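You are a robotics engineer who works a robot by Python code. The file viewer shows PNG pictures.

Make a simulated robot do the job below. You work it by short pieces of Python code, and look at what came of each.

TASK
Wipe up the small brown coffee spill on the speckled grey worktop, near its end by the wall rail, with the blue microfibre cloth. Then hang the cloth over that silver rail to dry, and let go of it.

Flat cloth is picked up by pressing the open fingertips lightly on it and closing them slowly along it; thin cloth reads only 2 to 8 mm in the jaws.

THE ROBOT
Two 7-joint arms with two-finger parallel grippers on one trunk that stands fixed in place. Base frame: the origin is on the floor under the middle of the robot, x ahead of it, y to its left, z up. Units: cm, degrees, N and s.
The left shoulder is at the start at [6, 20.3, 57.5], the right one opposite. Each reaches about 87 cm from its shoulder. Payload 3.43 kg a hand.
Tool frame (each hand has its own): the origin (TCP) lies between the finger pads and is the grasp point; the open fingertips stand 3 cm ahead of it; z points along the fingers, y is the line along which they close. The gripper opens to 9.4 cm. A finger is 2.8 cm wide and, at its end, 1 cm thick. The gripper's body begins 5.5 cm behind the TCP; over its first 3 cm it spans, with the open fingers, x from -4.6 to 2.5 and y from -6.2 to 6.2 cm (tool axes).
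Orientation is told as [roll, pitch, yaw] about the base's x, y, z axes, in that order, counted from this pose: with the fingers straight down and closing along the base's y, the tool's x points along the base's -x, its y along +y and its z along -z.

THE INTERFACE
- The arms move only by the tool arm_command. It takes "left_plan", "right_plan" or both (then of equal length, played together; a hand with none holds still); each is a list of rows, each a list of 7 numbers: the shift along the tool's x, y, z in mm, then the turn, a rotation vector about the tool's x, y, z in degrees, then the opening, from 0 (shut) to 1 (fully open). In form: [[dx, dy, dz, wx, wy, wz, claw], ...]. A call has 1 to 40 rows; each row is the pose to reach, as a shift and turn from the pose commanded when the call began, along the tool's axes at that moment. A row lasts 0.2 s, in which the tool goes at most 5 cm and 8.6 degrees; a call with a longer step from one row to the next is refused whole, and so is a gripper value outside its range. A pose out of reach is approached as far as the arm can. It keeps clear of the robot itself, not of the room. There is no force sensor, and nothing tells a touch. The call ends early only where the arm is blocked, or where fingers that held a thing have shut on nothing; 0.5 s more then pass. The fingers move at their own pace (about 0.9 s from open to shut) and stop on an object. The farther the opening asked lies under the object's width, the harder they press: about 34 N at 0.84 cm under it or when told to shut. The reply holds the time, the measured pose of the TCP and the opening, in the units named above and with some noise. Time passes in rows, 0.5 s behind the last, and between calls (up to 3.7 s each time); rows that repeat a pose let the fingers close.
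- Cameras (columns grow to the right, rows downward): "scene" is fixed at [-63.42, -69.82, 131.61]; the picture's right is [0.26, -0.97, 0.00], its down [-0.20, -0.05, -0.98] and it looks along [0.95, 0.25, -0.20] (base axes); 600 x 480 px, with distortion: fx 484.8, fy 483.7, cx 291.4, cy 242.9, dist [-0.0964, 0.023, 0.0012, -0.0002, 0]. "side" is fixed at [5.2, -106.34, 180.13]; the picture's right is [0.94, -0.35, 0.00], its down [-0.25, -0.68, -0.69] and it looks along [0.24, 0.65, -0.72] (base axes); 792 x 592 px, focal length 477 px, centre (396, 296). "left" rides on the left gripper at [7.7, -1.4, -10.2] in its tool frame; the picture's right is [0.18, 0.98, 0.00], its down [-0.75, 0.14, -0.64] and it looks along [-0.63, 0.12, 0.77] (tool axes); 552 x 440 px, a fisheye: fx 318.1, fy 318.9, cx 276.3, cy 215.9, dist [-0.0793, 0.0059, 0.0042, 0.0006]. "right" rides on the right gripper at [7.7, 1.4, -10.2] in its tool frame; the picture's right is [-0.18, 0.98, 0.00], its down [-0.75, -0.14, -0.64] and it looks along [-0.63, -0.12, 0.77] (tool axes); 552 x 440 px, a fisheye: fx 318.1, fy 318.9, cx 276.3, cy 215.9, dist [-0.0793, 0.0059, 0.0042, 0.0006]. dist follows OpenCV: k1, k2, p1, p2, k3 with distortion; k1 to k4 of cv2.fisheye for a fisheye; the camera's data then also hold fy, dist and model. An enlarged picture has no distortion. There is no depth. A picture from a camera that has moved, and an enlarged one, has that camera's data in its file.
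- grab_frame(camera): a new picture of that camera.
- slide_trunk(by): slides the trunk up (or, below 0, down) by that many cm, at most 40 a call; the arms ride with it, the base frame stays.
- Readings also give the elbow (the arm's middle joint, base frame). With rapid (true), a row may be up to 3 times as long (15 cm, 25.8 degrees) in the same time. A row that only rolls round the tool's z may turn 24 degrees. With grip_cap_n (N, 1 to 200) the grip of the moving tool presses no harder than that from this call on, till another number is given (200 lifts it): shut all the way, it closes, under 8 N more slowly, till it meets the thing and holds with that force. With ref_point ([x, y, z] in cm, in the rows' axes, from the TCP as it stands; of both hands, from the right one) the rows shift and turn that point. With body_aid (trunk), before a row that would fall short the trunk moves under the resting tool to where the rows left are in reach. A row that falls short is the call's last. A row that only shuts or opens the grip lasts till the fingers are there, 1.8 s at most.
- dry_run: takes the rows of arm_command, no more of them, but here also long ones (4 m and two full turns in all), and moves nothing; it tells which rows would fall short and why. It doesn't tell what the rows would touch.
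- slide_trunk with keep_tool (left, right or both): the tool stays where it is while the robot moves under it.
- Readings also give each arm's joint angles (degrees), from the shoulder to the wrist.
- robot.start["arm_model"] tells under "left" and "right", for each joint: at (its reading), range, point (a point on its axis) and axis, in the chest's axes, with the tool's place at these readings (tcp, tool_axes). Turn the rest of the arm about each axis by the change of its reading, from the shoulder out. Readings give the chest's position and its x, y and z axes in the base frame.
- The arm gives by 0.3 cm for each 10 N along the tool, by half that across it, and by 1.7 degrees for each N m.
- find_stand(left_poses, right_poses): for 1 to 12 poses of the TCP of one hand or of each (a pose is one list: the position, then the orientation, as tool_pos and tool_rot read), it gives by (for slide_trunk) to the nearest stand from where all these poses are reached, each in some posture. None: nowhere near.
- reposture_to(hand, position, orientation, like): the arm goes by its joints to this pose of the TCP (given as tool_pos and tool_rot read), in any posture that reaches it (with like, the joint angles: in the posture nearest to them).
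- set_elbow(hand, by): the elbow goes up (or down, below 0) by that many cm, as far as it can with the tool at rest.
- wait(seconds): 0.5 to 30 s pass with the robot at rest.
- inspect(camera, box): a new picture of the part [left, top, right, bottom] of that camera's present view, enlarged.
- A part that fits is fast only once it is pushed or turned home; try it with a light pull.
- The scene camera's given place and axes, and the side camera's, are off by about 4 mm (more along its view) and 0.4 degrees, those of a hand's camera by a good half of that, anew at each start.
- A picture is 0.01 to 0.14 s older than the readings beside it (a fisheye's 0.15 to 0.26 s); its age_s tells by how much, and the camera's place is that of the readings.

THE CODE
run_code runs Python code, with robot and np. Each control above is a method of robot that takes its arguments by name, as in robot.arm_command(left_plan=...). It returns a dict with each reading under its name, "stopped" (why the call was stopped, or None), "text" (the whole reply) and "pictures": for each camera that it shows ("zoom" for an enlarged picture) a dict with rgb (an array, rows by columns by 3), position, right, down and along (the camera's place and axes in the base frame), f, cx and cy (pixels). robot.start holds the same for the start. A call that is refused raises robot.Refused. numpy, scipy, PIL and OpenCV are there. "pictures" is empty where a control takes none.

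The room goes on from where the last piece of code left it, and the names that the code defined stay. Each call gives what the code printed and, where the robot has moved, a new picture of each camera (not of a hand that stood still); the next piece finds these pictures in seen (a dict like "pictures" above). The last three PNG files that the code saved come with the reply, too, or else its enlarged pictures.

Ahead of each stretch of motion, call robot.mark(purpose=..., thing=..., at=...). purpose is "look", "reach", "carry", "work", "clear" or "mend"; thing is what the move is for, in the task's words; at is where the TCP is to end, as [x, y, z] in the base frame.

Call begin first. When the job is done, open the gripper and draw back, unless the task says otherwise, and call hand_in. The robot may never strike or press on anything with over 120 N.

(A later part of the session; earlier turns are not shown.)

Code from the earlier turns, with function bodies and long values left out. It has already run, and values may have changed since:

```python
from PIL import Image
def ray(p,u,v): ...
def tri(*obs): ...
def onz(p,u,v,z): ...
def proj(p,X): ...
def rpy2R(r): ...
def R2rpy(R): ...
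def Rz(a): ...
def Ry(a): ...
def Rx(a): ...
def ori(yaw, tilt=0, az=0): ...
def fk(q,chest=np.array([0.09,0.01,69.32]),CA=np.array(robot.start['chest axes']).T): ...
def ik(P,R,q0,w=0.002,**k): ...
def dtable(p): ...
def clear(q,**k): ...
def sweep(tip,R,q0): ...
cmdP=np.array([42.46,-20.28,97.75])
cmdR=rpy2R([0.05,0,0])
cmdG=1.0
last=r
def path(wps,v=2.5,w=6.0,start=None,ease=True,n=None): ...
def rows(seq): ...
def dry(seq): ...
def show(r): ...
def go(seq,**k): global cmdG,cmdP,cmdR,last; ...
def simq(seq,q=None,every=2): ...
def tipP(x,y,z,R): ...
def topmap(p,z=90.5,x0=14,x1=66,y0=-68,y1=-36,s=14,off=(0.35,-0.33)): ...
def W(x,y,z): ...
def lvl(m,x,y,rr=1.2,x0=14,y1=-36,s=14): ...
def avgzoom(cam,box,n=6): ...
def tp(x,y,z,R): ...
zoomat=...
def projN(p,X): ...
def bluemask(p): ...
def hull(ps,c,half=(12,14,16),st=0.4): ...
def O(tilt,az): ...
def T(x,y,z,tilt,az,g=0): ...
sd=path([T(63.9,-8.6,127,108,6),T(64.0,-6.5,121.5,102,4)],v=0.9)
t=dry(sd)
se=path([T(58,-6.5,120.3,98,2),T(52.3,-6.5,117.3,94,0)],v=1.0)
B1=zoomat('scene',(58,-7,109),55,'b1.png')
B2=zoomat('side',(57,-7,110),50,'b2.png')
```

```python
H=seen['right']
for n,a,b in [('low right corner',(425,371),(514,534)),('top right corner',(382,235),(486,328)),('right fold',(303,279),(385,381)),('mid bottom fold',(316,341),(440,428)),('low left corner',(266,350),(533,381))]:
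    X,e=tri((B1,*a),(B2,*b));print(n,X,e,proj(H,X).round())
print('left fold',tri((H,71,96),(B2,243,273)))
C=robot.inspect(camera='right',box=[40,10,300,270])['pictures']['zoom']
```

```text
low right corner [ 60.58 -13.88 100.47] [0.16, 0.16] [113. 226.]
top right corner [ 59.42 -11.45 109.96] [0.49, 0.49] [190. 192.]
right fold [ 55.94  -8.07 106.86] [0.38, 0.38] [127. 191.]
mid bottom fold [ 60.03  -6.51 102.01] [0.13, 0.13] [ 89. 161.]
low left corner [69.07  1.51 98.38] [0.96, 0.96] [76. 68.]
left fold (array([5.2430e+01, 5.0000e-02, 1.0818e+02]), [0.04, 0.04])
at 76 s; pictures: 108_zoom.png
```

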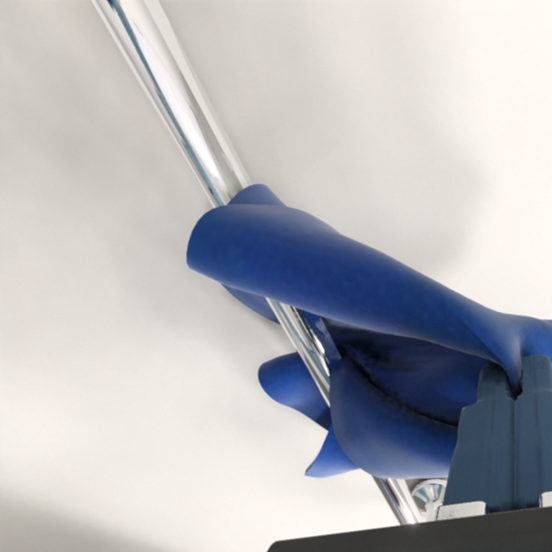

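```python
sf=path([T(51.5,-6.5,114.3,90,0),T(53,-6.5,110,84,0)],v=0.8)
t=dry(sf);print(t);simq(sf,every=4)
if t.startswith('every'):
    robot.mark(purpose='carry',thing='blue microfibre cloth',at=[float(x) for x in sf[-1][0].round(1)])
    r=go(sf)
    B1=zoomat('scene',(58,-7,106),55,'b1.png');B2=zoomat('side',(57,-7,106),50,'b2.png')
```

```text
every row is in reach
0 [ 49.2  -6.5 116.9] [-42.   2.  10.  86. -94.  51. 161.] 0.0 14.2 16.8 16.8 [  9.3 -28.3 102.8]
4 [ 48.5  -6.5 114. ] [-42.   1.  10.  90. -90.  52. 161.] 0.0 13.8 16.3 16.3 [  8.6 -29.  102.7]
8 [ 49.5  -6.5 111. ] [-41.   1.   9.  92. -87.  52. 161.] 0.0 13.8 16.3 16.3 [  8.8 -29.  102.7]
10 [ 50.   -6.5 110.3] [-41.   2.   9.  92. -86.  52. 160.] 0.0 13.9 16.4 16.4 [  9.  -28.8 102.7]
t 78.8 stopped None pos [49.9, -6.57, 110.4] rot [84.2, -0.4, -89.8] w 0.41 q [-40.5, 1.0, 9.5, 92.6, -86.1, 51.7, 159.8] elbow [8.67, -29.04, 102.68] chest [0.11, -0.05, 69.42]
   cmd [ 50.02  -6.5  110.31] [ 84.   0. -90.] err [-0.12 -0.07  0.09] clear 13.7 16.3 16.3
at 79 s; pictures: scene, right, side, b1.png, b2.png
```

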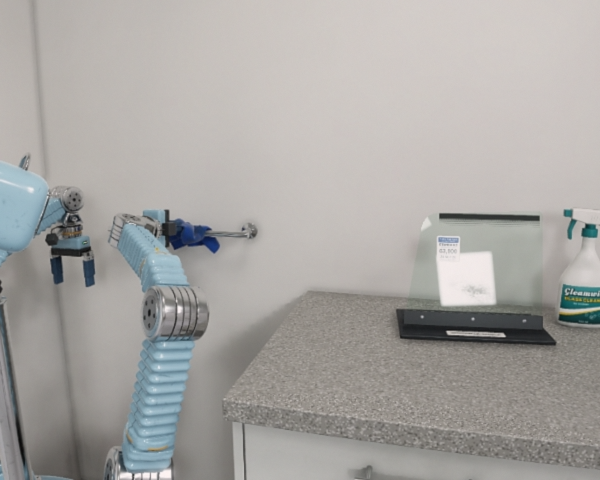

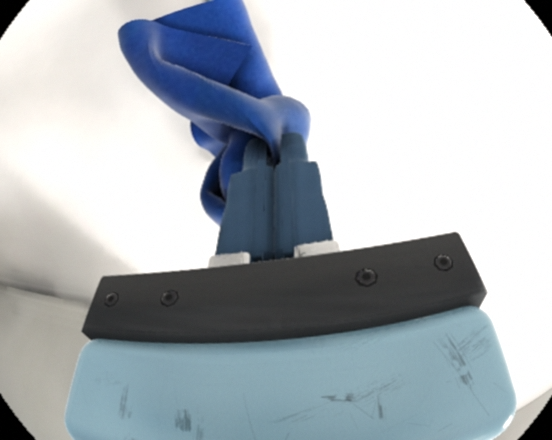

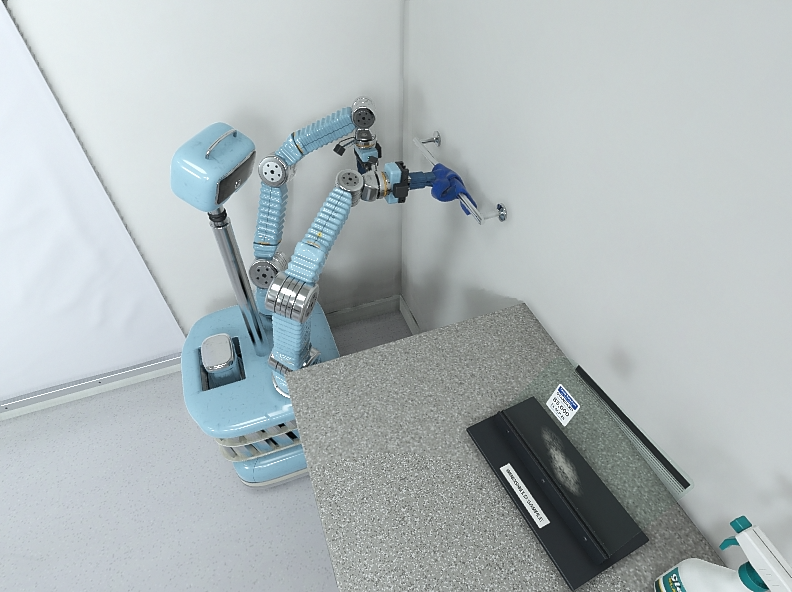

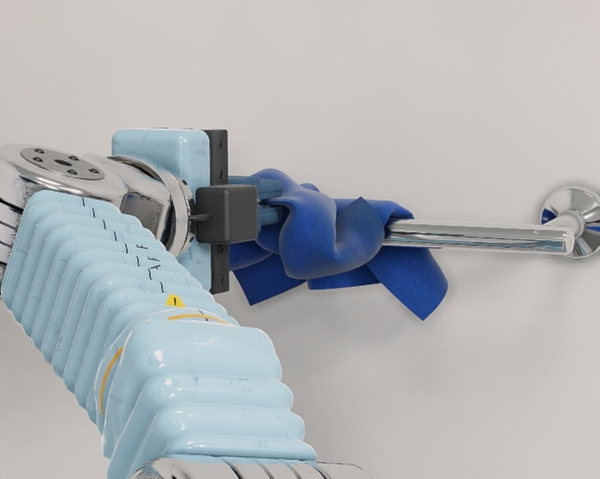

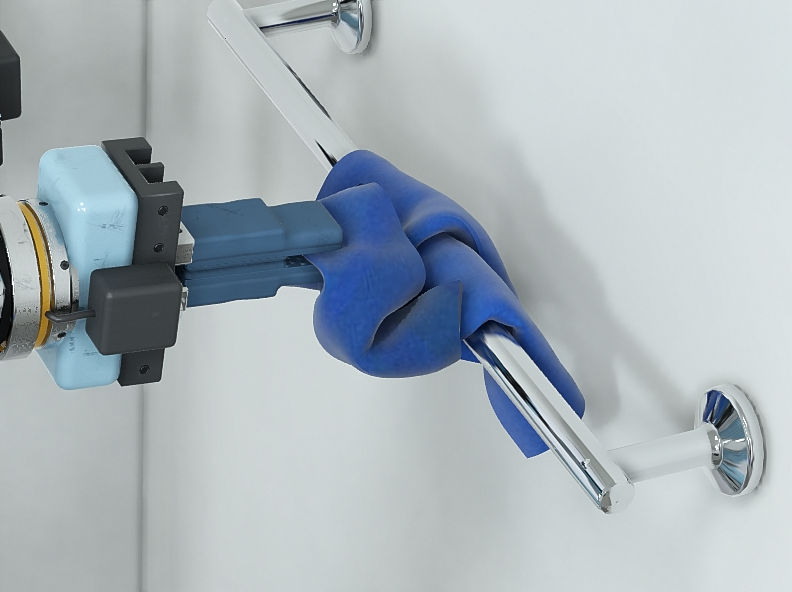

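```python
sg=path([T(56,-6.5,115.8,88,0),T(61,-6.5,118.6,90,0)],v=1.2)
sg+=path([T(61.8,-6.5,116.5,89,0),T(61.8,-6.5,113.6,86,0)],v=0.8,start=sg[-1])
t=dry(sg);print(len(sg),t);simq(sg,every=4)
if t.startswith('every'):
    robot.mark(purpose='mend',thing='blue microfibre cloth',at=[float(x) for x in sg[-1][0].round(1)])
    r=go(sg)
    B1=zoomat('scene',(58,-7,106),55,'b1.png');B2=zoomat('side',(59,-7,106),50,'b2.png')
```

```text
22 every row is in reach
0 [ 50.1  -6.5 110.7] [-40.   2.   9.  92. -86.  52. 160.] 0.0 14.0 16.5 16.5 [  9.1 -28.7 102.7]
4 [ 51.8  -6.5 114.5] [-40.   6.   9.  82. -85.  51. 154.] 0.0 15.0 17.6 17.6 [ 10.9 -27.3 102.9]
8 [ 54.8  -6.5 117.3] [-39.  11.   9.  72. -84.  49. 149.] 0.0 16.4 19.0 19.0 [ 13.3 -25.3 102.8]
12 [ 58.   -6.5 118.6] [-37.  16.   9.  63. -82.  46. 145.] 0.0 17.7 20.2 20.2 [ 16.  -23.4 102.3]
16 [ 58.8  -6.5 116.6] [-36.  16.   8.  67. -83.  45. 148.] 0.0 17.5 19.9 19.9 [ 15.9 -23.8 102.3]
20 [ 58.8  -6.5 114. ] [-36.  14.   8.  71. -82.  45. 150.] 0.0 17.0 19.5 19.5 [ 15.4 -24.4 102.4]
21 [ 58.8  -6.5 113.8] [-36.  14.   8.  72. -82.  45. 150.] 0.0 17.0 19.5 19.5 [ 15.4 -24.5 102.4]
t 83.6 stopped None pos [58.74, -6.59, 113.98] rot [86.2, 0.0, -89.9] w 0.41 q [-36.2, 13.7, 7.5, 72.0, -82.5, 45.2, 150.2] elbow [14.94, -24.61, 102.75] chest [0.13, -0.04, 69.42]
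   cmd [ 58.81  -6.5  113.81] [ 86.  -0. -90.] err [-0.07 -0.09  0.17] clear 16.9 19.4 19.4
at 84 s; pictures: scene, right, side, b1.png, b2.png
```

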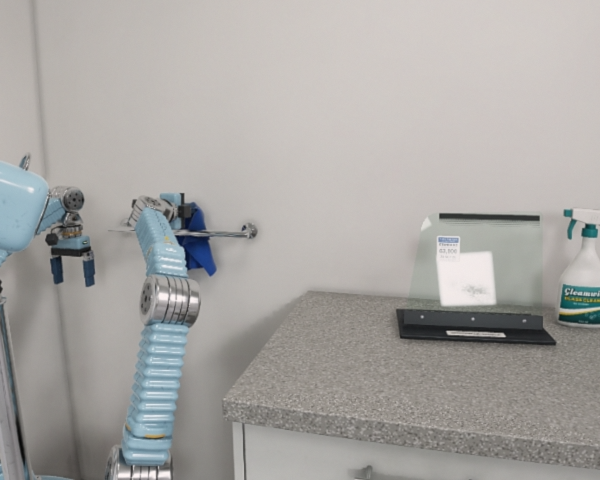

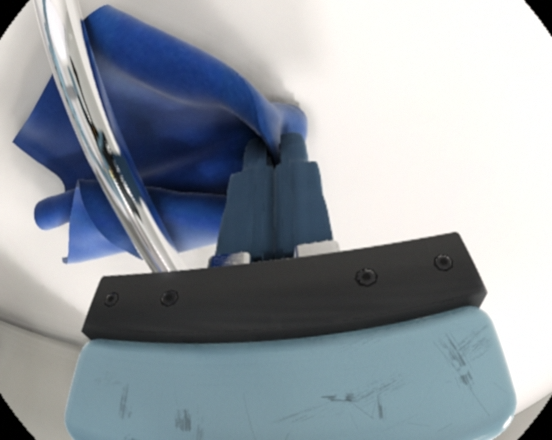

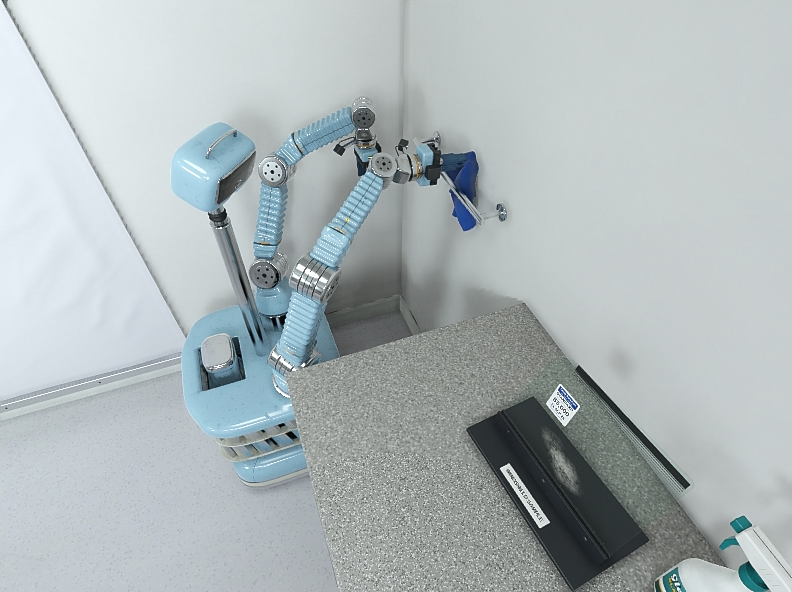

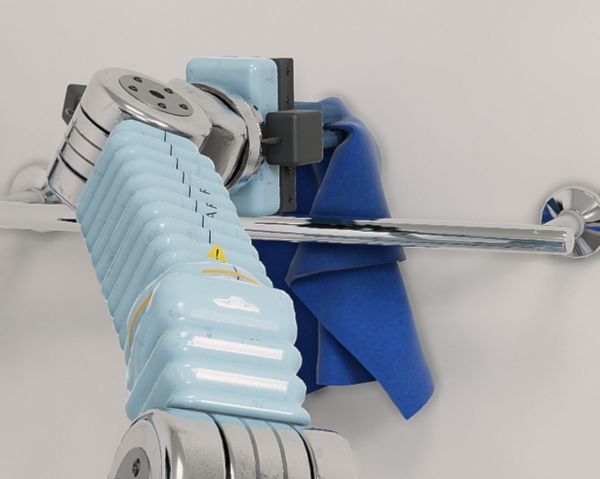

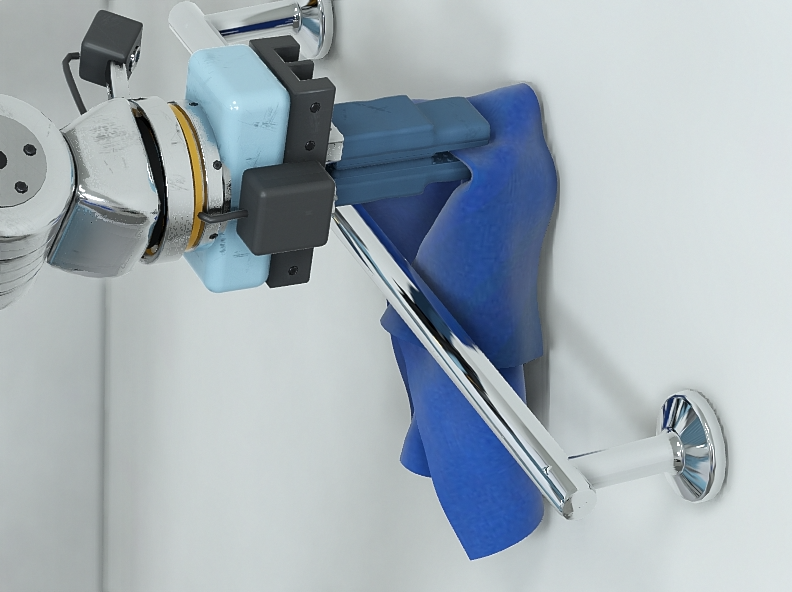

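```python
print(tri((B1,407,420),(B2,471,560)),tri((B1,322,386),(B2,402,460)))
sh=path([T(56.5,-6.5,112.3,85,0),T(51.5,-6.5,108.6,83,0)],v=0.9)
t=dry(sh);print(len(sh),t);simq(sh,every=4)
if t.startswith('every'):
    robot.mark(purpose='carry',thing='blue microfibre cloth',at=[float(x) for x in sh[-1][0].round(1)])
    r=go(sh)
    B1=zoomat('scene',(58,-7,106),55,'b1.png');B2=zoomat('side',(57,-7,106),50,'b2.png')
```

```text
(array([ 61.82, -11.92,  93.32]), [0.16, 0.16]) (array([60.57, -6.31, 95.68]), [0.2, 0.2])
15 every row is in reach
0 [ 58.5  -6.5 113.8] [-36.  14.   7.  72. -82.  45. 150.] 0.0 16.9 19.4 19.4 [ 15.1 -24.6 102.4]
4 [ 55.2  -6.5 113.1] [-38.   9.   8.  79. -84.  48. 154.] 0.0 15.8 18.4 18.4 [ 12.8 -26.1 102.8]
8 [ 52.   -6.5 111.9] [-39.   5.   9.  86. -85.  50. 157.] 0.0 14.7 17.3 17.3 [ 10.5 -27.7 102.8]
12 [ 49.2  -6.5 109.6] [-40.   0.  10.  94. -86.  52. 161.] 0.0 13.6 16.1 16.1 [  8.5 -29.2 102.7]
14 [ 48.5  -6.5 109. ] [-41.  -1.  10.  96. -86.  53. 162.] 0.0 13.3 15.8 15.8 [  8.  -29.6 102.6]
t 87.6 stopped None pos [48.31, -6.66, 109.02] rot [82.7, -0.2, -89.8] w 0.41 q [-40.7, -0.9, 10.5, 96.3, -85.5, 53.3, 161.3] elbow [7.79, -29.95, 102.48] chest [0.11, -0.05, 69.42]
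   cmd [ 48.52  -6.5  108.97] [ 83.   0. -90.] err [-0.21 -0.16  0.05] clear 13.2 15.7 15.7
at 88 s; pictures: scene, right, side, b1.png, b2.png
```

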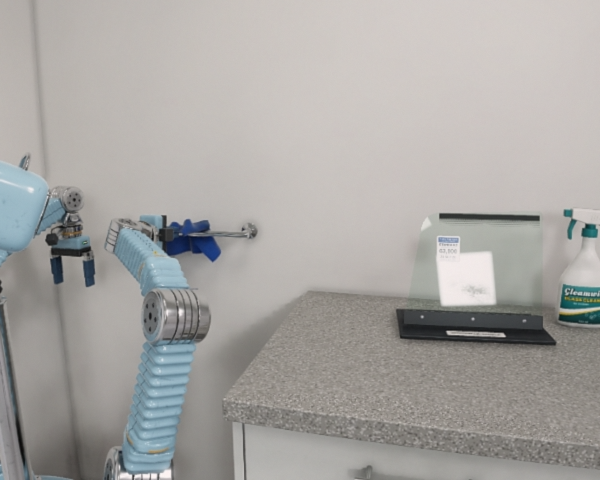

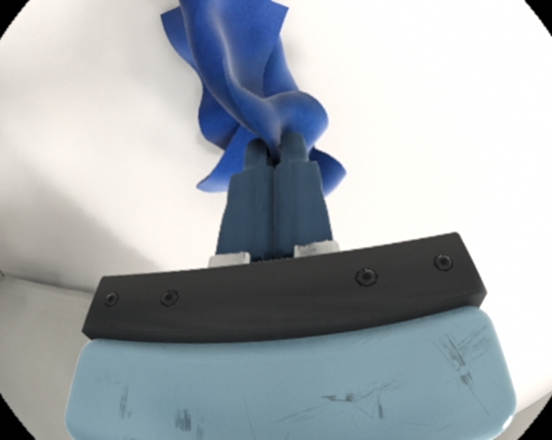

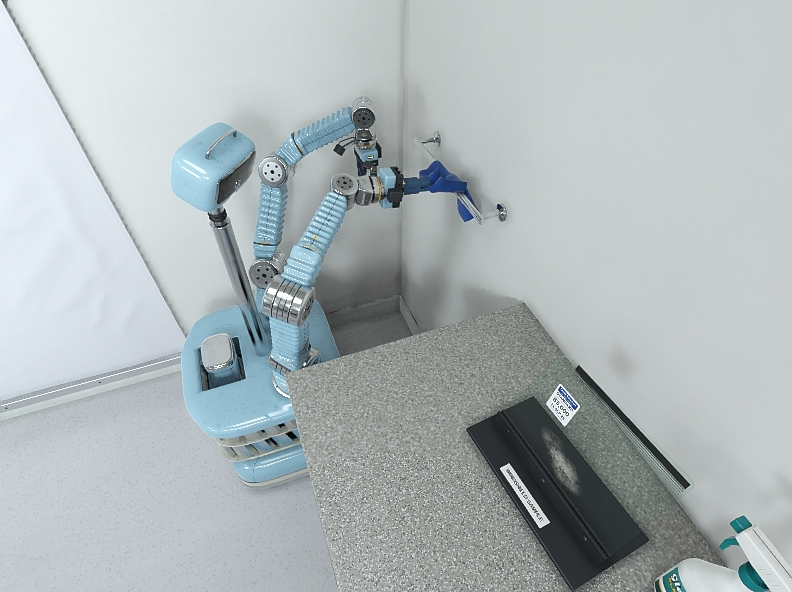

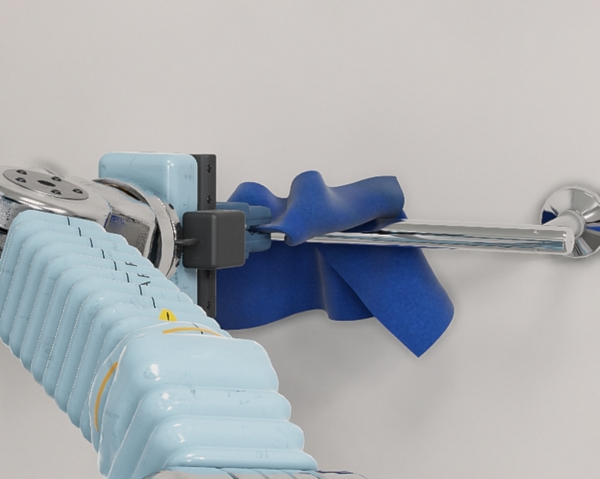

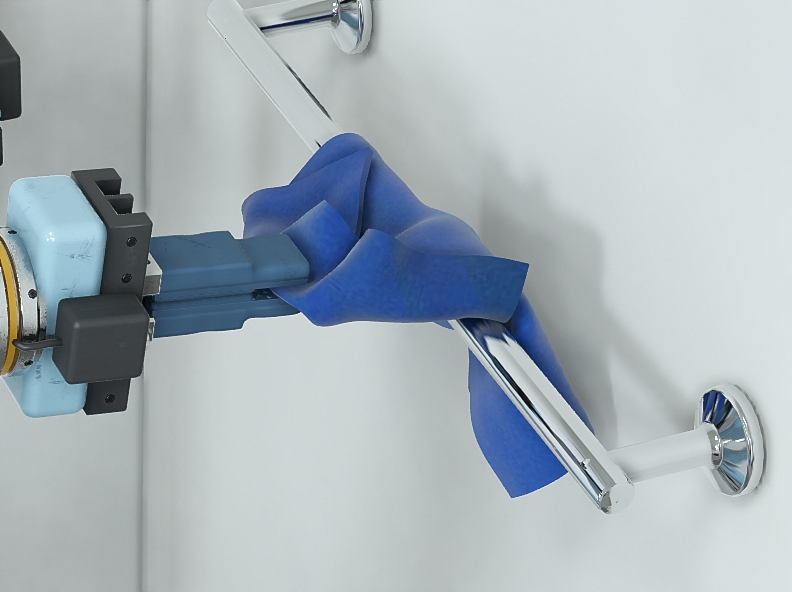

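```python
print(tri((B1,418,357),(B2,511,498)))
si=path([T(52,-6.5,106,79,0),T(53.5,-6.5,103.6,74,0)],v=0.8)
so=[(si[-1][0],si[-1][1],g) for g in (0.15,0.3,0.45,0.6)]
t=dry(si+so);print(len(si),t);simq(si,every=4)
if t.startswith('every'):
    robot.mark(purpose='carry',thing='blue microfibre cloth',at=[float(x) for x in si[-1][0].round(1)])
    r=go(si)
    if not r['stopped']:
        robot.mark(purpose='clear',thing='blue microfibre cloth',at=[float(x) for x in si[-1][0].round(1)])
        r=go(so)
    B1=zoomat('scene',(58,-7,104),55,'b1.png');B2=zoomat('side',(57,-7,104),50,'b2.png')
```

```text
(array([ 60.61, -13.43,  98.12]), [0.16, 0.16])
9 every row is in reach
0 [ 48.5  -6.5 108.7] [-40.  -1.  10.  97. -86.  53. 162.] 0.0 13.3 15.8 15.8 [  8.  -29.6 102.6]
4 [ 49.2  -6.5 106.2] [-40.   0.  10.  97. -82.  53. 161.] 0.0 13.5 15.9 15.9 [  8.4 -29.4 102.6]
8 [ 50.6  -6.5 104.4] [-39.   2.   9.  96. -77.  52. 158.] 0.0 13.9 16.4 16.4 [  9.3 -28.8 102.7]
t 90.2 stopped None pos [50.46, -6.39, 104.4] rot [74.1, -0.1, -90.0] w 0.41 q [-38.8, 1.6, 9.1, 96.1, -77.5, 52.8, 157.5] elbow [9.07, -29.04, 102.83] chest [0.11, -0.04, 69.42]
   cmd [ 50.62  -6.5  104.43] [ 74.  -0. -90.] err [-0.16  0.11 -0.03] clear 13.8 16.4 16.4
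t 92.5 stopped None pos [50.49, -6.4, 104.4] rot [73.9, -0.1, -89.9] w 5.62 q [-38.8, 1.7, 9.0, 95.9, -77.2, 52.9, 157.2] elbow [9.41, -28.84, 102.6] chest [0.11, -0.05, 69.42]
   cmd [ 50.62  -6.5  104.43] [ 74.  -0. -90.] err [-0.13  0.1  -0.03] clear 13.8 16.4 16.4
at 93 s; pictures: scene, right, side, b1.png, b2.png
```

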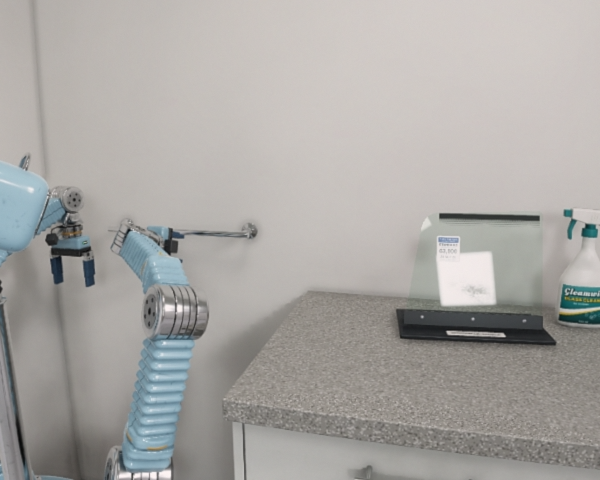

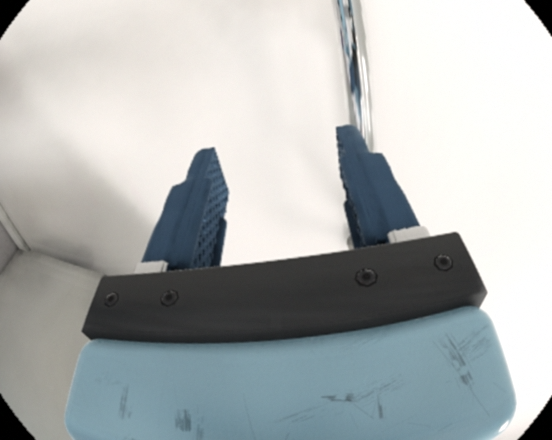

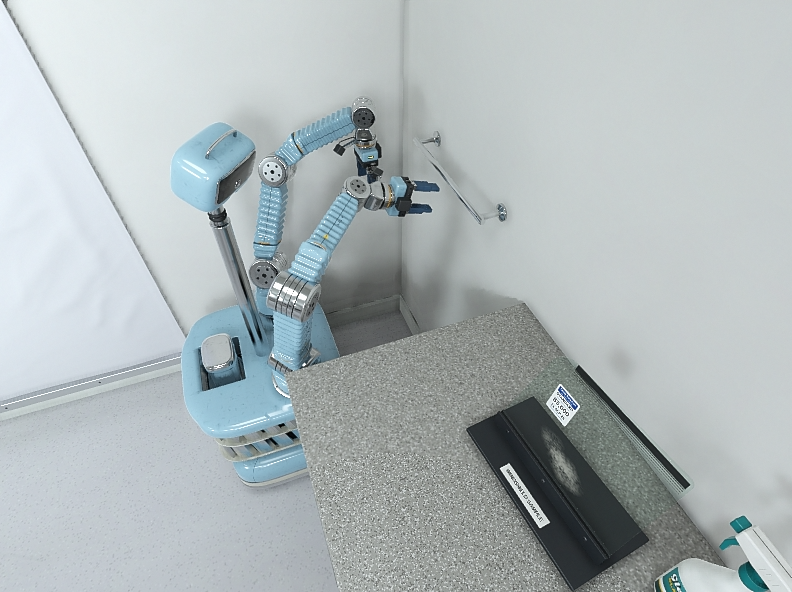

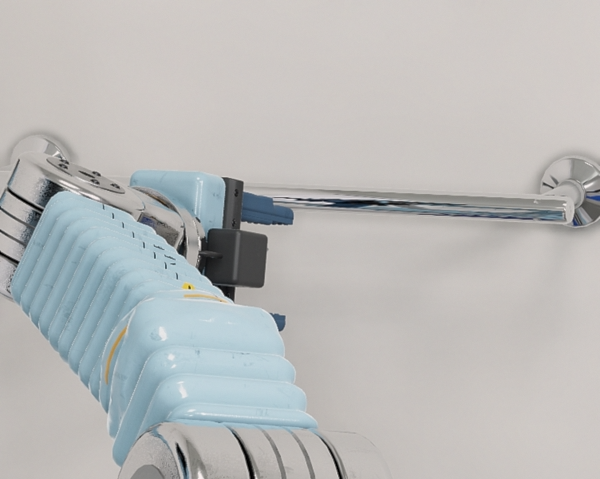

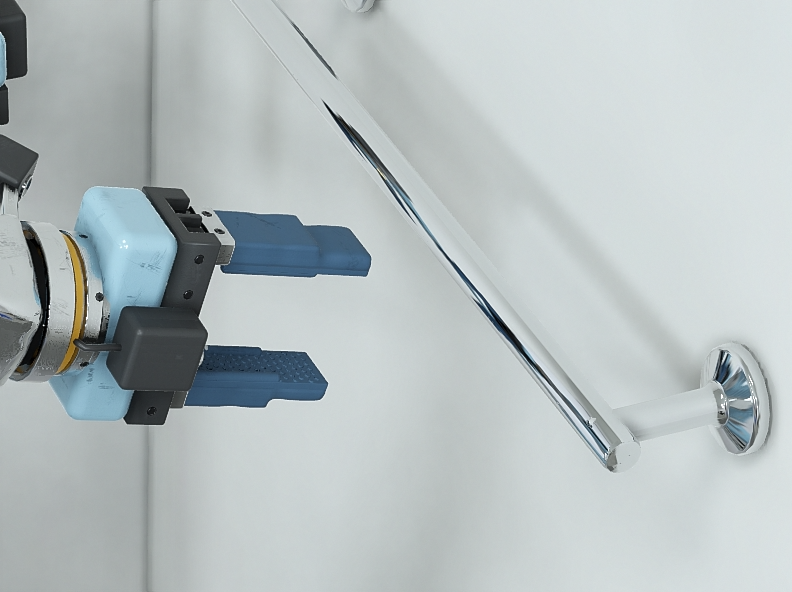

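```python
L=robot.grab_frame(camera='left')['pictures']['left'];Image.fromarray(L['rgb']).save('l.png')
LZ=robot.inspect(camera='left',box=[100,0,340,130])['pictures']['zoom'];Image.fromarray(LZ['rgb']).save('lz.png')
print({k:v for k,v in LZ.items() if k!='rgb'})
```

```text
{'position': array([ 34.74,  18.87, 107.67]), 'right': array([-1.836e-01,  9.830e-01,  6.000e-04]), 'down': array([0.7556, 0.1407, 0.6398]), 'along': array([ 0.6288,  0.1179, -0.7686]), 'f': 497.4, 'cx': 424.0, 'cy': 604.9, 'age_s': 0.235}
at 93 s; pictures: l.png, lz.png
```

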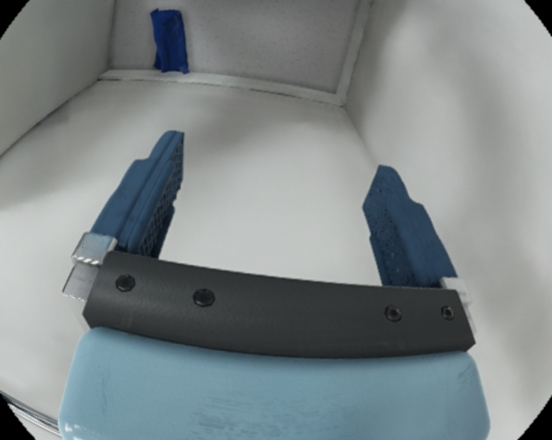

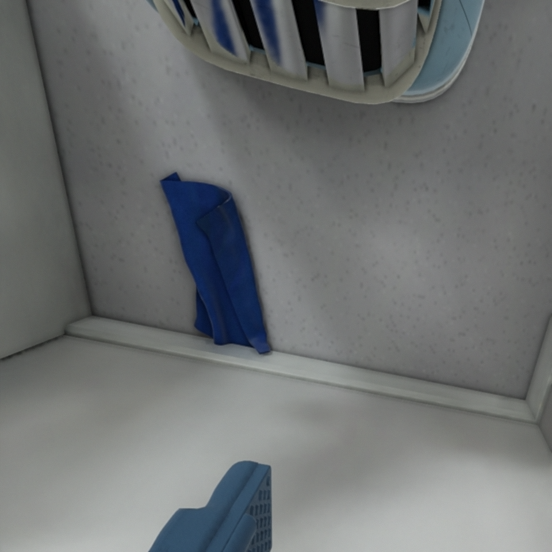

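```python
for n,uv in [('a',(161,181)),('b',(177,173)),('c',(231,195)),('d',(197,221)),('e',(271,351)),('f',(217,345)),('g',(195,330)),('robot base',(300,92)),('robot base2',(390,103)),('skirting floor',(300,356)),('cab',(90,316)),('cab2',(60,170))]:
    print(n,onz(LZ,*uv,0.5),onz(LZ,*uv,4))
LZ2=avgzoom('left',[135,0,205,85],8);Image.fromarray(np.clip(LZ2['rgb'].astype(float)*2.0,0,255).astype('u1')).resize((1100,1100),Image.BICUBIC).save('lz2.png')
print({k:(v if k!='rgb' else v.shape) for k,v in LZ2.items()})
for p in [[42,-15,3.5,0,0,0],[42,-15,3.5,0,0,-90],[42,-15,3.5,0,0,90],[52,-15,3.5,0,0,0],[52,-15,3.5,0,0,-90]]:
    print(p,robot.find_stand(right_poses=[p])['text'],robot.find_stand(left_poses=[p])['text'])
```

```text
a [ 41.42 -23.68   0.5 ] [ 41.2  -22.29   4.  ]
b [ 39.91 -20.97   0.5 ] [ 39.74 -19.67   4.  ]
c [ 41.14 -12.51   0.5 ] [ 40.93 -11.48   4.  ]
d [ 45.72 -18.42   0.5 ] [ 45.36 -17.2    4.  ]
e [64.05 -6.21  0.5 ] [63.09 -5.39  4.  ]
f [ 64.89 -16.56   0.5 ] [ 63.91 -15.4    4.  ]
g [ 62.98 -20.51   0.5 ] [ 62.05 -19.22   4.  ]
robot base [26.89 -1.55  0.5 ] [27.15 -0.89  4.  ]
robot base2 [25.56 11.95  0.5 ] [25.86 12.18  4.  ]
skirting floor [63.92 -0.57  0.5 ] [6.297e+01 6.000e-02 4.000e+00]
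cab [ 64.17 -39.75   0.5 ] [ 63.21 -37.84   4.  ]
cab2 [ 43.01 -39.58   0.5 ] [ 42.74 -37.67   4.  ]
{'position': array([ 34.74,  18.87, 107.67]), 'right': array([-1.836e-01,  9.830e-01,  6.000e-04]), 'down': array([0.7556, 0.1407, 0.6398]), 'along': array([ 0.6288,  0.1179, -0.7686]), 'f': 1084.7, 'cx': 751.9, 'cy': 1042.7, 'age_s': 0.235, 'rgb': (552, 552, 3)}
[42, -15, 3.5, 0, 0, 0] by: -10.0 by: -20.0
[42, -15, 3.5, 0, 0, -90] by: -10.0 by: -20.0
[42, -15, 3.5, 0, 0, 90] by: -10.0 by: -20.0
[52, -15, 3.5, 0, 0, 0] by: -20.0 by: None
[52, -15, 3.5, 0, 0, -90] by: -20.0 by: None
at 93 s; pictures: scene, side, lz2.png
```

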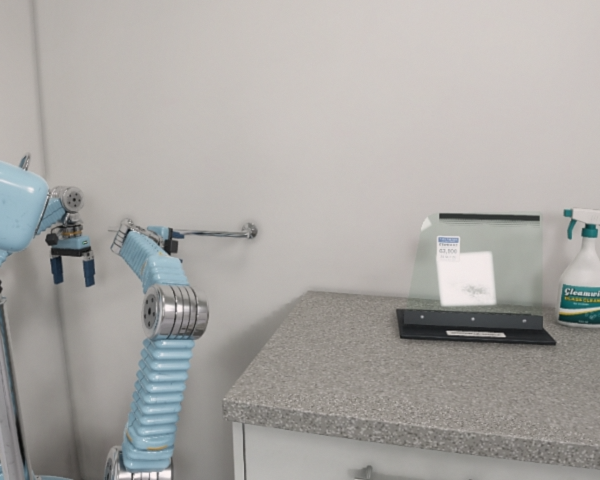

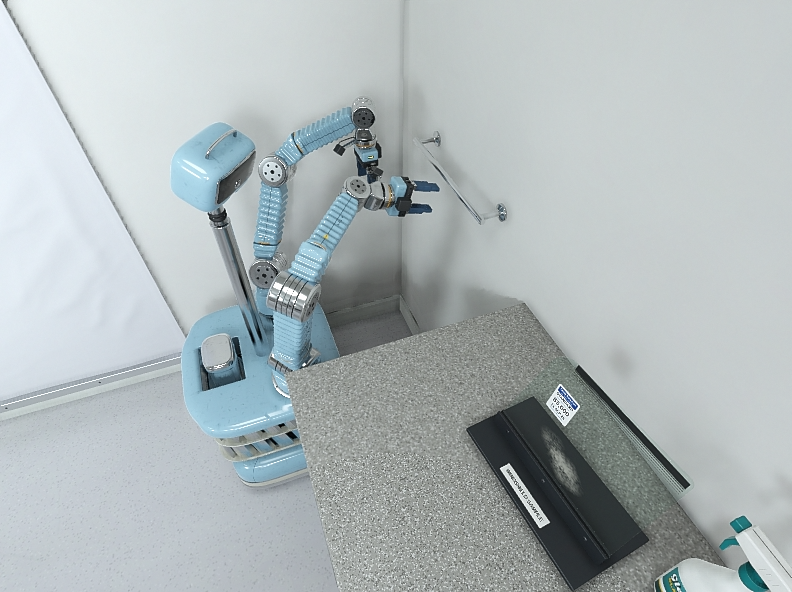

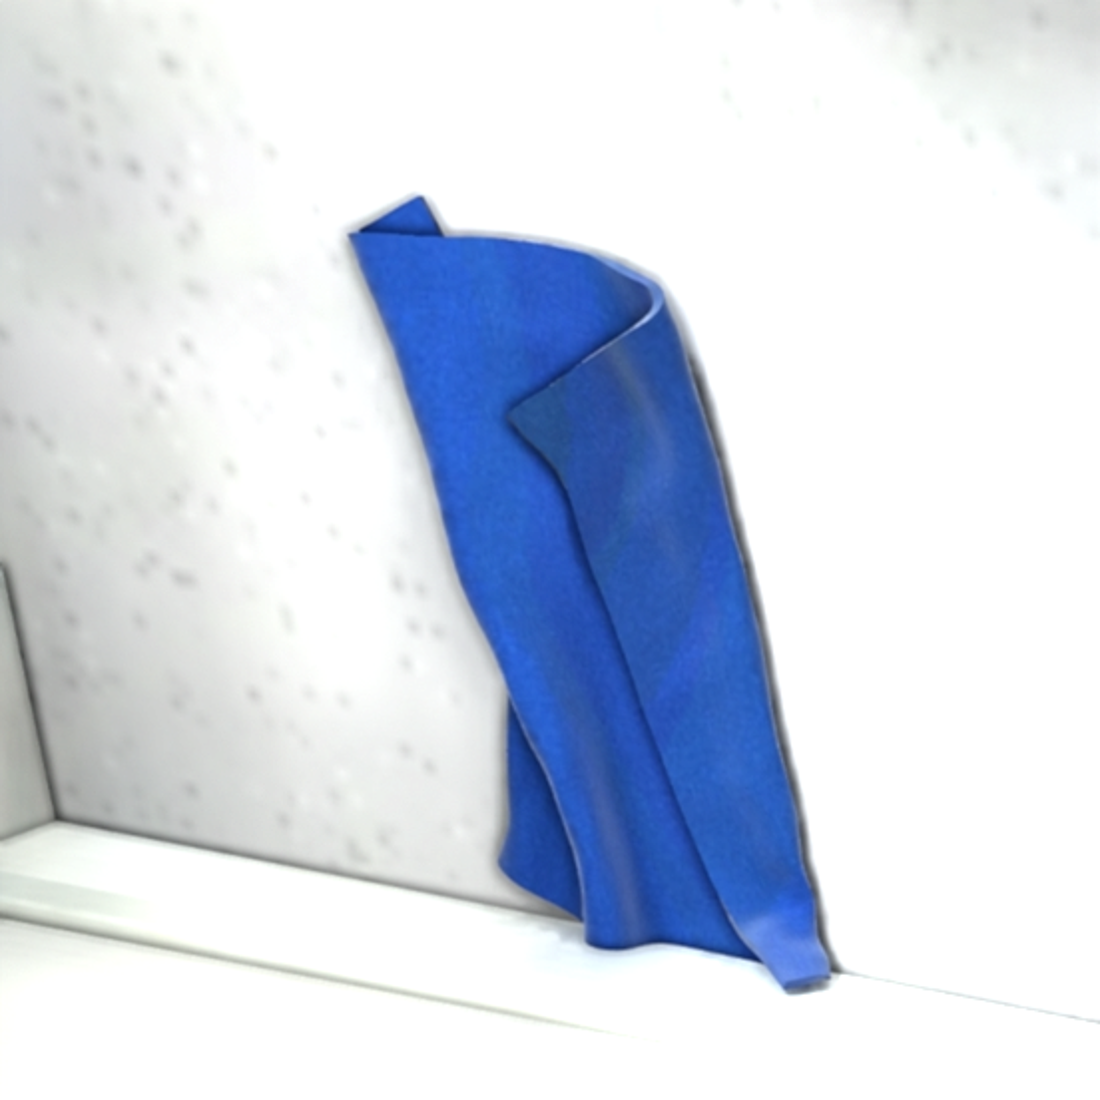

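```python
def simq2(seq,cz,q=None,every=3):
    q=np.array(last['right_joint angles'],float) if q is None else q
    ch=np.array([0.09,0,cz])
    for i,(P,R,g) in enumerate(seq):
        q,e=ik(P,R,q,chest=ch)
        if i%every==0 or i==len(seq)-1: print(i,np.round(P,1),q.round(0),round(e,2),'elbow',fk(q,chest=ch)[2][3].round(1))
    return q
for dz in (12,16,20):
    st=(cmdP-[0,0,dz],cmdR,cmdG)
    s=path([((48,-13,62),ori(-45,40,0),0.6),((43,-19,20),ori(0),0.6),((42,-21,3.5),ori(0),0.6)],v=4,w=7,start=st)
    print(dz,len(s));simq2(s,69.4-dz)
```

```text
12 25
0 [50.5 -6.8 91.3] [-38.   1.   8.  98. -76.  51. 156.] 0.0 elbow [  9.  -29.1  90.7]
3 [49.7 -9.2 81.2] [-35.  -3.   4. 111. -68.  43. 140.] 0.0 elbow [  7.4 -30.9  90.3]
6 [ 48.7 -11.6  69.8] [-31.  -2.  -1. 122. -63.  37. 122.] 0.0 elbow [  8.3 -30.8  90.3]
9 [ 47.6 -13.6  58.3] [-26.   5.  -5. 130. -64.  30. 109.] 0.0 elbow [ 12.1 -29.4  90.2]
12 [ 46.1 -15.4  46.7] [-19.  17.  -9. 134. -70.  17. 100.] 0.0 elbow [ 18.8 -27.7  88.7]
15 [ 44.6 -17.1  34.9] [-14.  35. -14. 132. -82.   9.  97.] 0.0 elbow [ 27.9 -25.   83.7]
18 [ 43.3 -18.6  23.2] [ -3.  54. -10. 121. -81.  11.  81.] 0.0 elbow [ 35.8 -25.2  74.2]
21 [ 42.4 -20.1  11.4] [   7.   72.   -7.  108. -103.   14.   94.] 0.0 elbow [ 39.4 -27.1  62.8]
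24 [ 42.  -21.    3.5] [  13.   83.   -6.   97. -111.   15.   97.] 0.0 elbow [ 39.5 -28.2  55. ]
16 25
0 [50.5 -6.8 87.5] [-38.   1.   8.  97. -76.  51. 156.] 0.0 elbow [  9.1 -29.1  86.7]
3 [49.7 -9.2 79.1] [-35.  -3.   4. 108. -65.  45. 136.] 0.0 elbow [  7.5 -30.8  86.3]
6 [ 48.7 -11.6  69.1] [-32.  -3.  -0. 117. -57.  42. 115.] 0.0 elbow [  7.7 -31.   86.2]
9 [ 47.6 -13.6  58.5] [-28.   2.  -4. 125. -54.  36.  98.] 0.0 elbow [ 10.3 -30.1  86.3]
12 [ 46.1 -15.4  47.1] [-20.  11.  -7. 132. -52.  24.  82.] 0.0 elbow [ 15.6 -28.8  85.5]
15 [ 44.6 -17.1  35.2] [-12.  27.  -9. 132. -57.  15.  72.] 0.0 elbow [ 24.6 -27.   81.8]
18 [ 43.3 -18.6  23.2] [ -5.  47. -10. 124. -63.  13.  64.] 0.0 elbow [ 33.5 -25.6  73.6]
21 [ 42.4 -20.1  11.4] [  0.  66. -12. 113. -95.   9.  90.] 0.01 elbow [ 38.8 -24.7  63.2]
24 [ 42.  -21.    3.5] [  11.   77.   -7.  104. -110.   14.   99.] 0.0 elbow [ 39.6 -27.9  55. ]
20 25
0 [50.5 -6.8 83.7] [-38.   1.   8.  97. -76.  52. 155.] 0.0 elbow [  9.1 -29.1  82.7]
3 [49.7 -9.2 76.9] [-36.  -2.   5. 104. -63.  47. 132.] 0.0 elbow [  7.6 -30.6  82.4]
6 [ 48.7 -11.6  68.4] [-33.  -3.   1. 112. -52.  46. 109.] 0.0 elbow [  7.5 -31.1  82.2]
9 [ 47.6 -13.6  58.8] [-30.  -0.  -3. 120. -47.  42.  91.] 0.0 elbow [  9.1 -30.6  82.3]
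12 [ 46.1 -15.4  47.6] [-23.   6.  -7. 128. -41.  31.  72.] 0.0 elbow [ 12.9 -29.6  82. ]
15 [ 44.6 -17.1  35.5] [-14.  21.  -8. 131. -43.  21.  58.] 0.0 elbow [ 21.2 -27.8  79.5]
18 [ 43.3 -18.6  23.2] [ -7.  41. -10. 126. -49.  17.  50.] 0.0 elbow [ 30.9 -26.   72.6]
21 [ 42.4 -20.1  11.4] [ -9.  61. -20. 118. -53.   4.  52.] 0.0 elbow [ 37.6 -21.5  63.4]
24 [ 42.  -21.    3.5] [   8.   71.   -7.  109. -106.   14.   96.] 0.0 elbow [ 39.2 -27.8  55. ]
at 93 s; pictures: none, as the robot has not moved
```

```python
dz=14
st=(cmdP-[0,0,dz],cmdR,cmdG)
wp=[((51,-8,76),ori(-55,35,0),0.6),((51,-11,58),ori(-25,15,0),0.6),((44,-18,22),ori(0,8,0),0.6)]
s=path(wp,v=4,w=7,start=st)
print(len(s));simq2(s,69.4-dz,every=2)
```

```text
24
0 [50.6 -6.5 90.1] [-38.   2.   9.  96. -75.  52. 155.] 0.0 elbow [  9.4 -28.8  88.8]
2 [50.8 -6.6 87.8] [-37.   3.   8.  93. -63.  54. 138.] 0.0 elbow [  9.9 -28.6  88.8]
4 [50.9 -7.  84.1] [-35.   5.   8.  91. -52.  57. 121.] 0.0 elbow [ 10.9 -28.1  88.7]
6 [51.  -7.6 79.6] [-32.   7.   7.  91. -44.  61. 107.] 0.0 elbow [ 12.5 -27.5  88.6]
8 [51.  -8.2 74.5] [-29.  10.   7.  92. -39.  64.  95.] 0.0 elbow [ 14.2 -26.9  88.4]
10 [51.  -9.3 67.9] [-24.  12.   7.  98. -34.  60.  80.] 0.0 elbow [ 15.6 -27.1  87.9]
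12 [ 51.  -10.6  60.3] [-19.  16.   6. 103. -32.  56.  67.] 0.0 elbow [ 18.3 -26.9  87. ]
14 [ 50.8 -11.9  52.9] [-15.  21.   5. 109. -34.  48.  61.] 0.0 elbow [ 20.9 -26.9  85.9]
16 [ 49.9 -13.3  45.5] [-12.  25.   3. 116. -40.  38.  60.] 0.0 elbow [ 23.6 -26.8  84.5]
18 [ 48.3 -14.8  37.8] [-11.  32.  -2. 121. -48.  27.  61.] 0.0 elbow [ 27.  -26.   82.3]
20 [ 46.3 -16.3  30. ] [-15.  42. -14. 124. -60.  13.  67.] 0.0 elbow [ 31.  -22.9  79.1]
22 [ 44.4 -17.7  23.2] [-24.  56. -30. 124. -59.  -5.  67.] 0.0 elbow [ 34.4 -15.7  74.6]
23 [ 44. -18.  22.] [-25.  59. -33. 124. -58.  -8.  66.] 0.0 elbow [ 34.9 -14.5  73.4]
at 93 s; pictures: none, as the robot has not moved
```

```python
robot.mark(purpose='mend',thing='blue microfibre cloth',at=[45.5,-18.0,19.0])
r=robot.slide_trunk(by=-14);last=r
print(r['text'])
cmdP=cmdP-[0,0,14];show(r)
if not r['stopped']:
    wp=[((51,-8,76),ori(-55,35,0),0.6),((51,-11,58),ori(-25,12,0),0.6),((45.5,-18,19),ori(0,0,0),0.6)]
    s=path(wp,v=4,w=7)
    t=dry(s);print(len(s),t);simq2(s,55.4,every=3)
    if t.startswith('every'):
        r=go(s)
```

```text
clock: 95.6
left_tool_pos: [42.37, 20.14, 83.67]
left_tool_rot: [0.1, 0.1, 0.0]
left_gripper_width: 9.41
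left_joint angles: [-22.4, 12.4, 3.3, 60.0, -20.8, 115.2, 18.0]
left_elbow: [15.85, 27.46, 87.6]
right_tool_pos: [50.5, -6.44, 90.52]
right_tool_rot: [73.9, -0.1, -89.9]
right_gripper_width: 5.62
right_joint angles: [-43.4, 1.6, 4.3, 95.8, -76.9, 52.8, 156.9]
right_elbow: [9.06, -28.83, 88.65]
trunk travel left (down, up): [-11.0, 14.0]
chest position: [0.1, 0.02, 55.38]
chest axes: [[1.0, 0.0, -0.0017], [0.0, 1.0, -0.0002], [0.0017, 0.0002, 1.0]]
t 95.6 stopped None pos [50.5, -6.44, 90.52] rot [73.9, -0.1, -89.9] w 5.62 q [-43.4, 1.6, 4.3, 95.8, -76.9, 52.8, 156.9] elbow [9.06, -28.83, 88.65] chest [0.1, 0.02, 55.38]
   cmd [50.62 -6.5  90.43] [ 74.  -0. -90.] err [-0.12  0.06  0.09] clear 11.3 11.3 11.3
25 every row is in reach
0 [50.6 -6.5 90.1] [-43.   2.   4.  96. -75.  52. 155.] 0.0 elbow [  9.3 -28.7  88.8]
3 [50.8 -6.8 85.9] [-40.   4.   3.  92. -57.  55. 129.] 0.0 elbow [ 10.2 -28.3  88.8]
6 [51.  -7.6 79.6] [-36.   7.   2.  91. -43.  61. 107.] 0.0 elbow [ 12.2 -27.3  88.7]
9 [51.  -8.6 71.7] [-31.  11.   2.  94. -34.  63.  87.] 0.0 elbow [ 14.6 -26.7  88.3]
12 [ 51.  -10.4  61.3] [-23.  17.   2. 100. -29.  59.  66.] 0.0 elbow [ 18.3 -26.3  87.2]
15 [ 50.7 -12.3  50.5] [-16.  24.   1. 108. -30.  49.  55.] 0.0 elbow [ 22.4 -26.1  85.3]
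18 [ 49.4 -14.3  39.2] [-11.  33.  -1. 115. -36.  35.  51.] 0.0 elbow [ 27.5 -25.8  81.9]
21 [ 47.2 -16.5  27.3] [ -7.  47.  -7. 116. -44.  21.  49.] 0.0 elbow [ 33.5 -24.5  75.9]
24 [ 45.5 -18.   19. ] [ -6.  59. -12. 113. -49.  13.  48.] 0.0 elbow [ 37.2 -23.   69.9]
t 101.8 stopped None pos [45.34, -18.09, 19.09] rot [0.0, 0.0, -0.2] w 5.62 q [-6.6, 58.8, -13.1, 113.6, -48.3, 12.0, 47.5] elbow [37.09, -22.83, 70.26] chest [0.14, 0.02, 55.35]
   cmd [ 45.5 -18.   19. ] [ 0.  0. -0.] err [-0.16 -0.09  0.09] clear 17.4 17.4 17.4
at 102 s; pictures: scene, right, left, side
```

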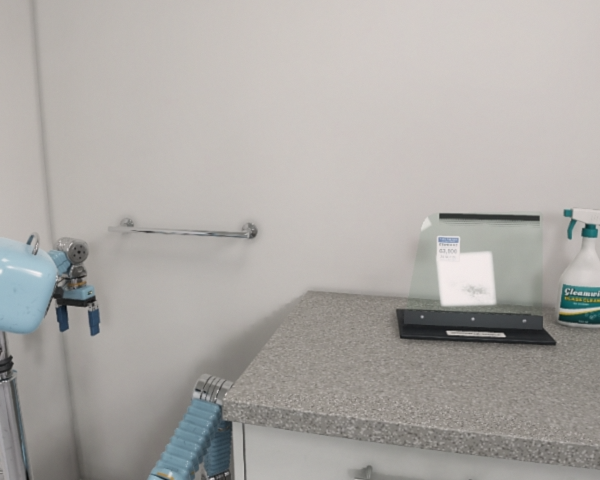

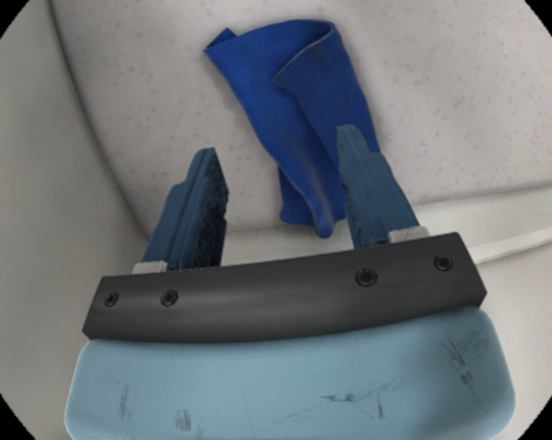

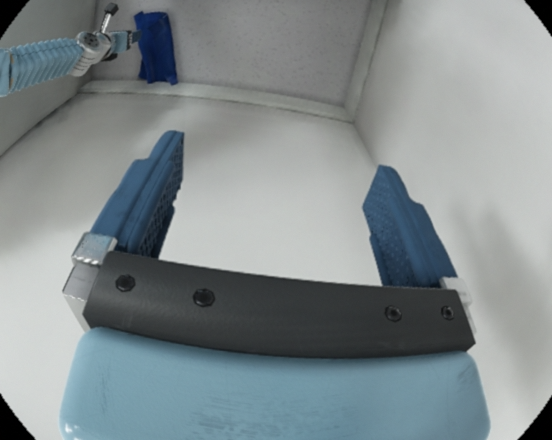

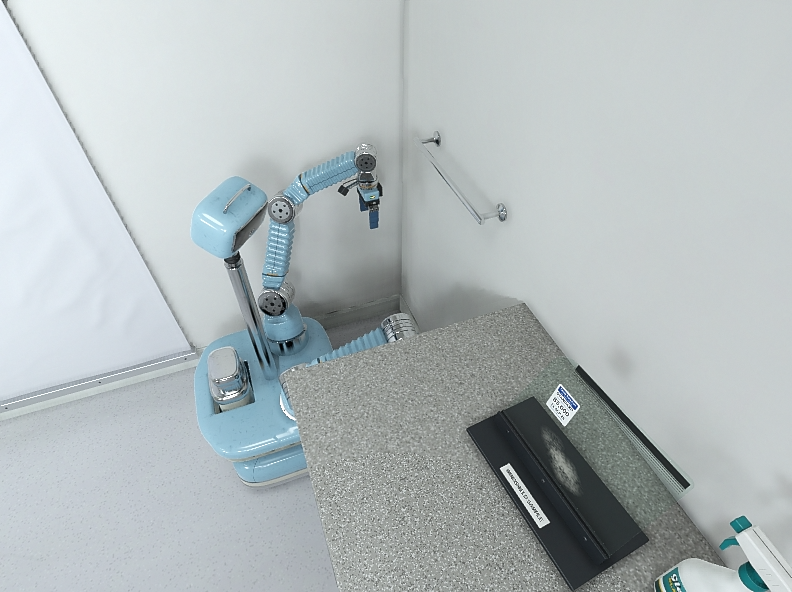

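```python
def sv(p,name,gain=1.8,k=2):
    h,w=p['rgb'].shape[:2]
    Image.fromarray(np.clip(p['rgb'].astype(float)*gain,0,255).astype('u1')).resize((w*k,h*k),Image.BICUBIC).save(name)
F1=avgzoom('right',[185,0,395,130],5)
F2=avgzoom('left',[122,0,192,92],5)
F3=avgzoom('right',[230,100,400,250],5)
sv(F1,'f1.png');sv(F2,'f2.png');sv(F3,'f3.png')
print(F1['rgb'].shape,F2['rgb'].shape,F3['rgb'].shape)
```

```text
(552, 552, 3) (552, 552, 3) (552, 552, 3)
at 102 s; pictures: f1.png, f2.png, f3.png
```

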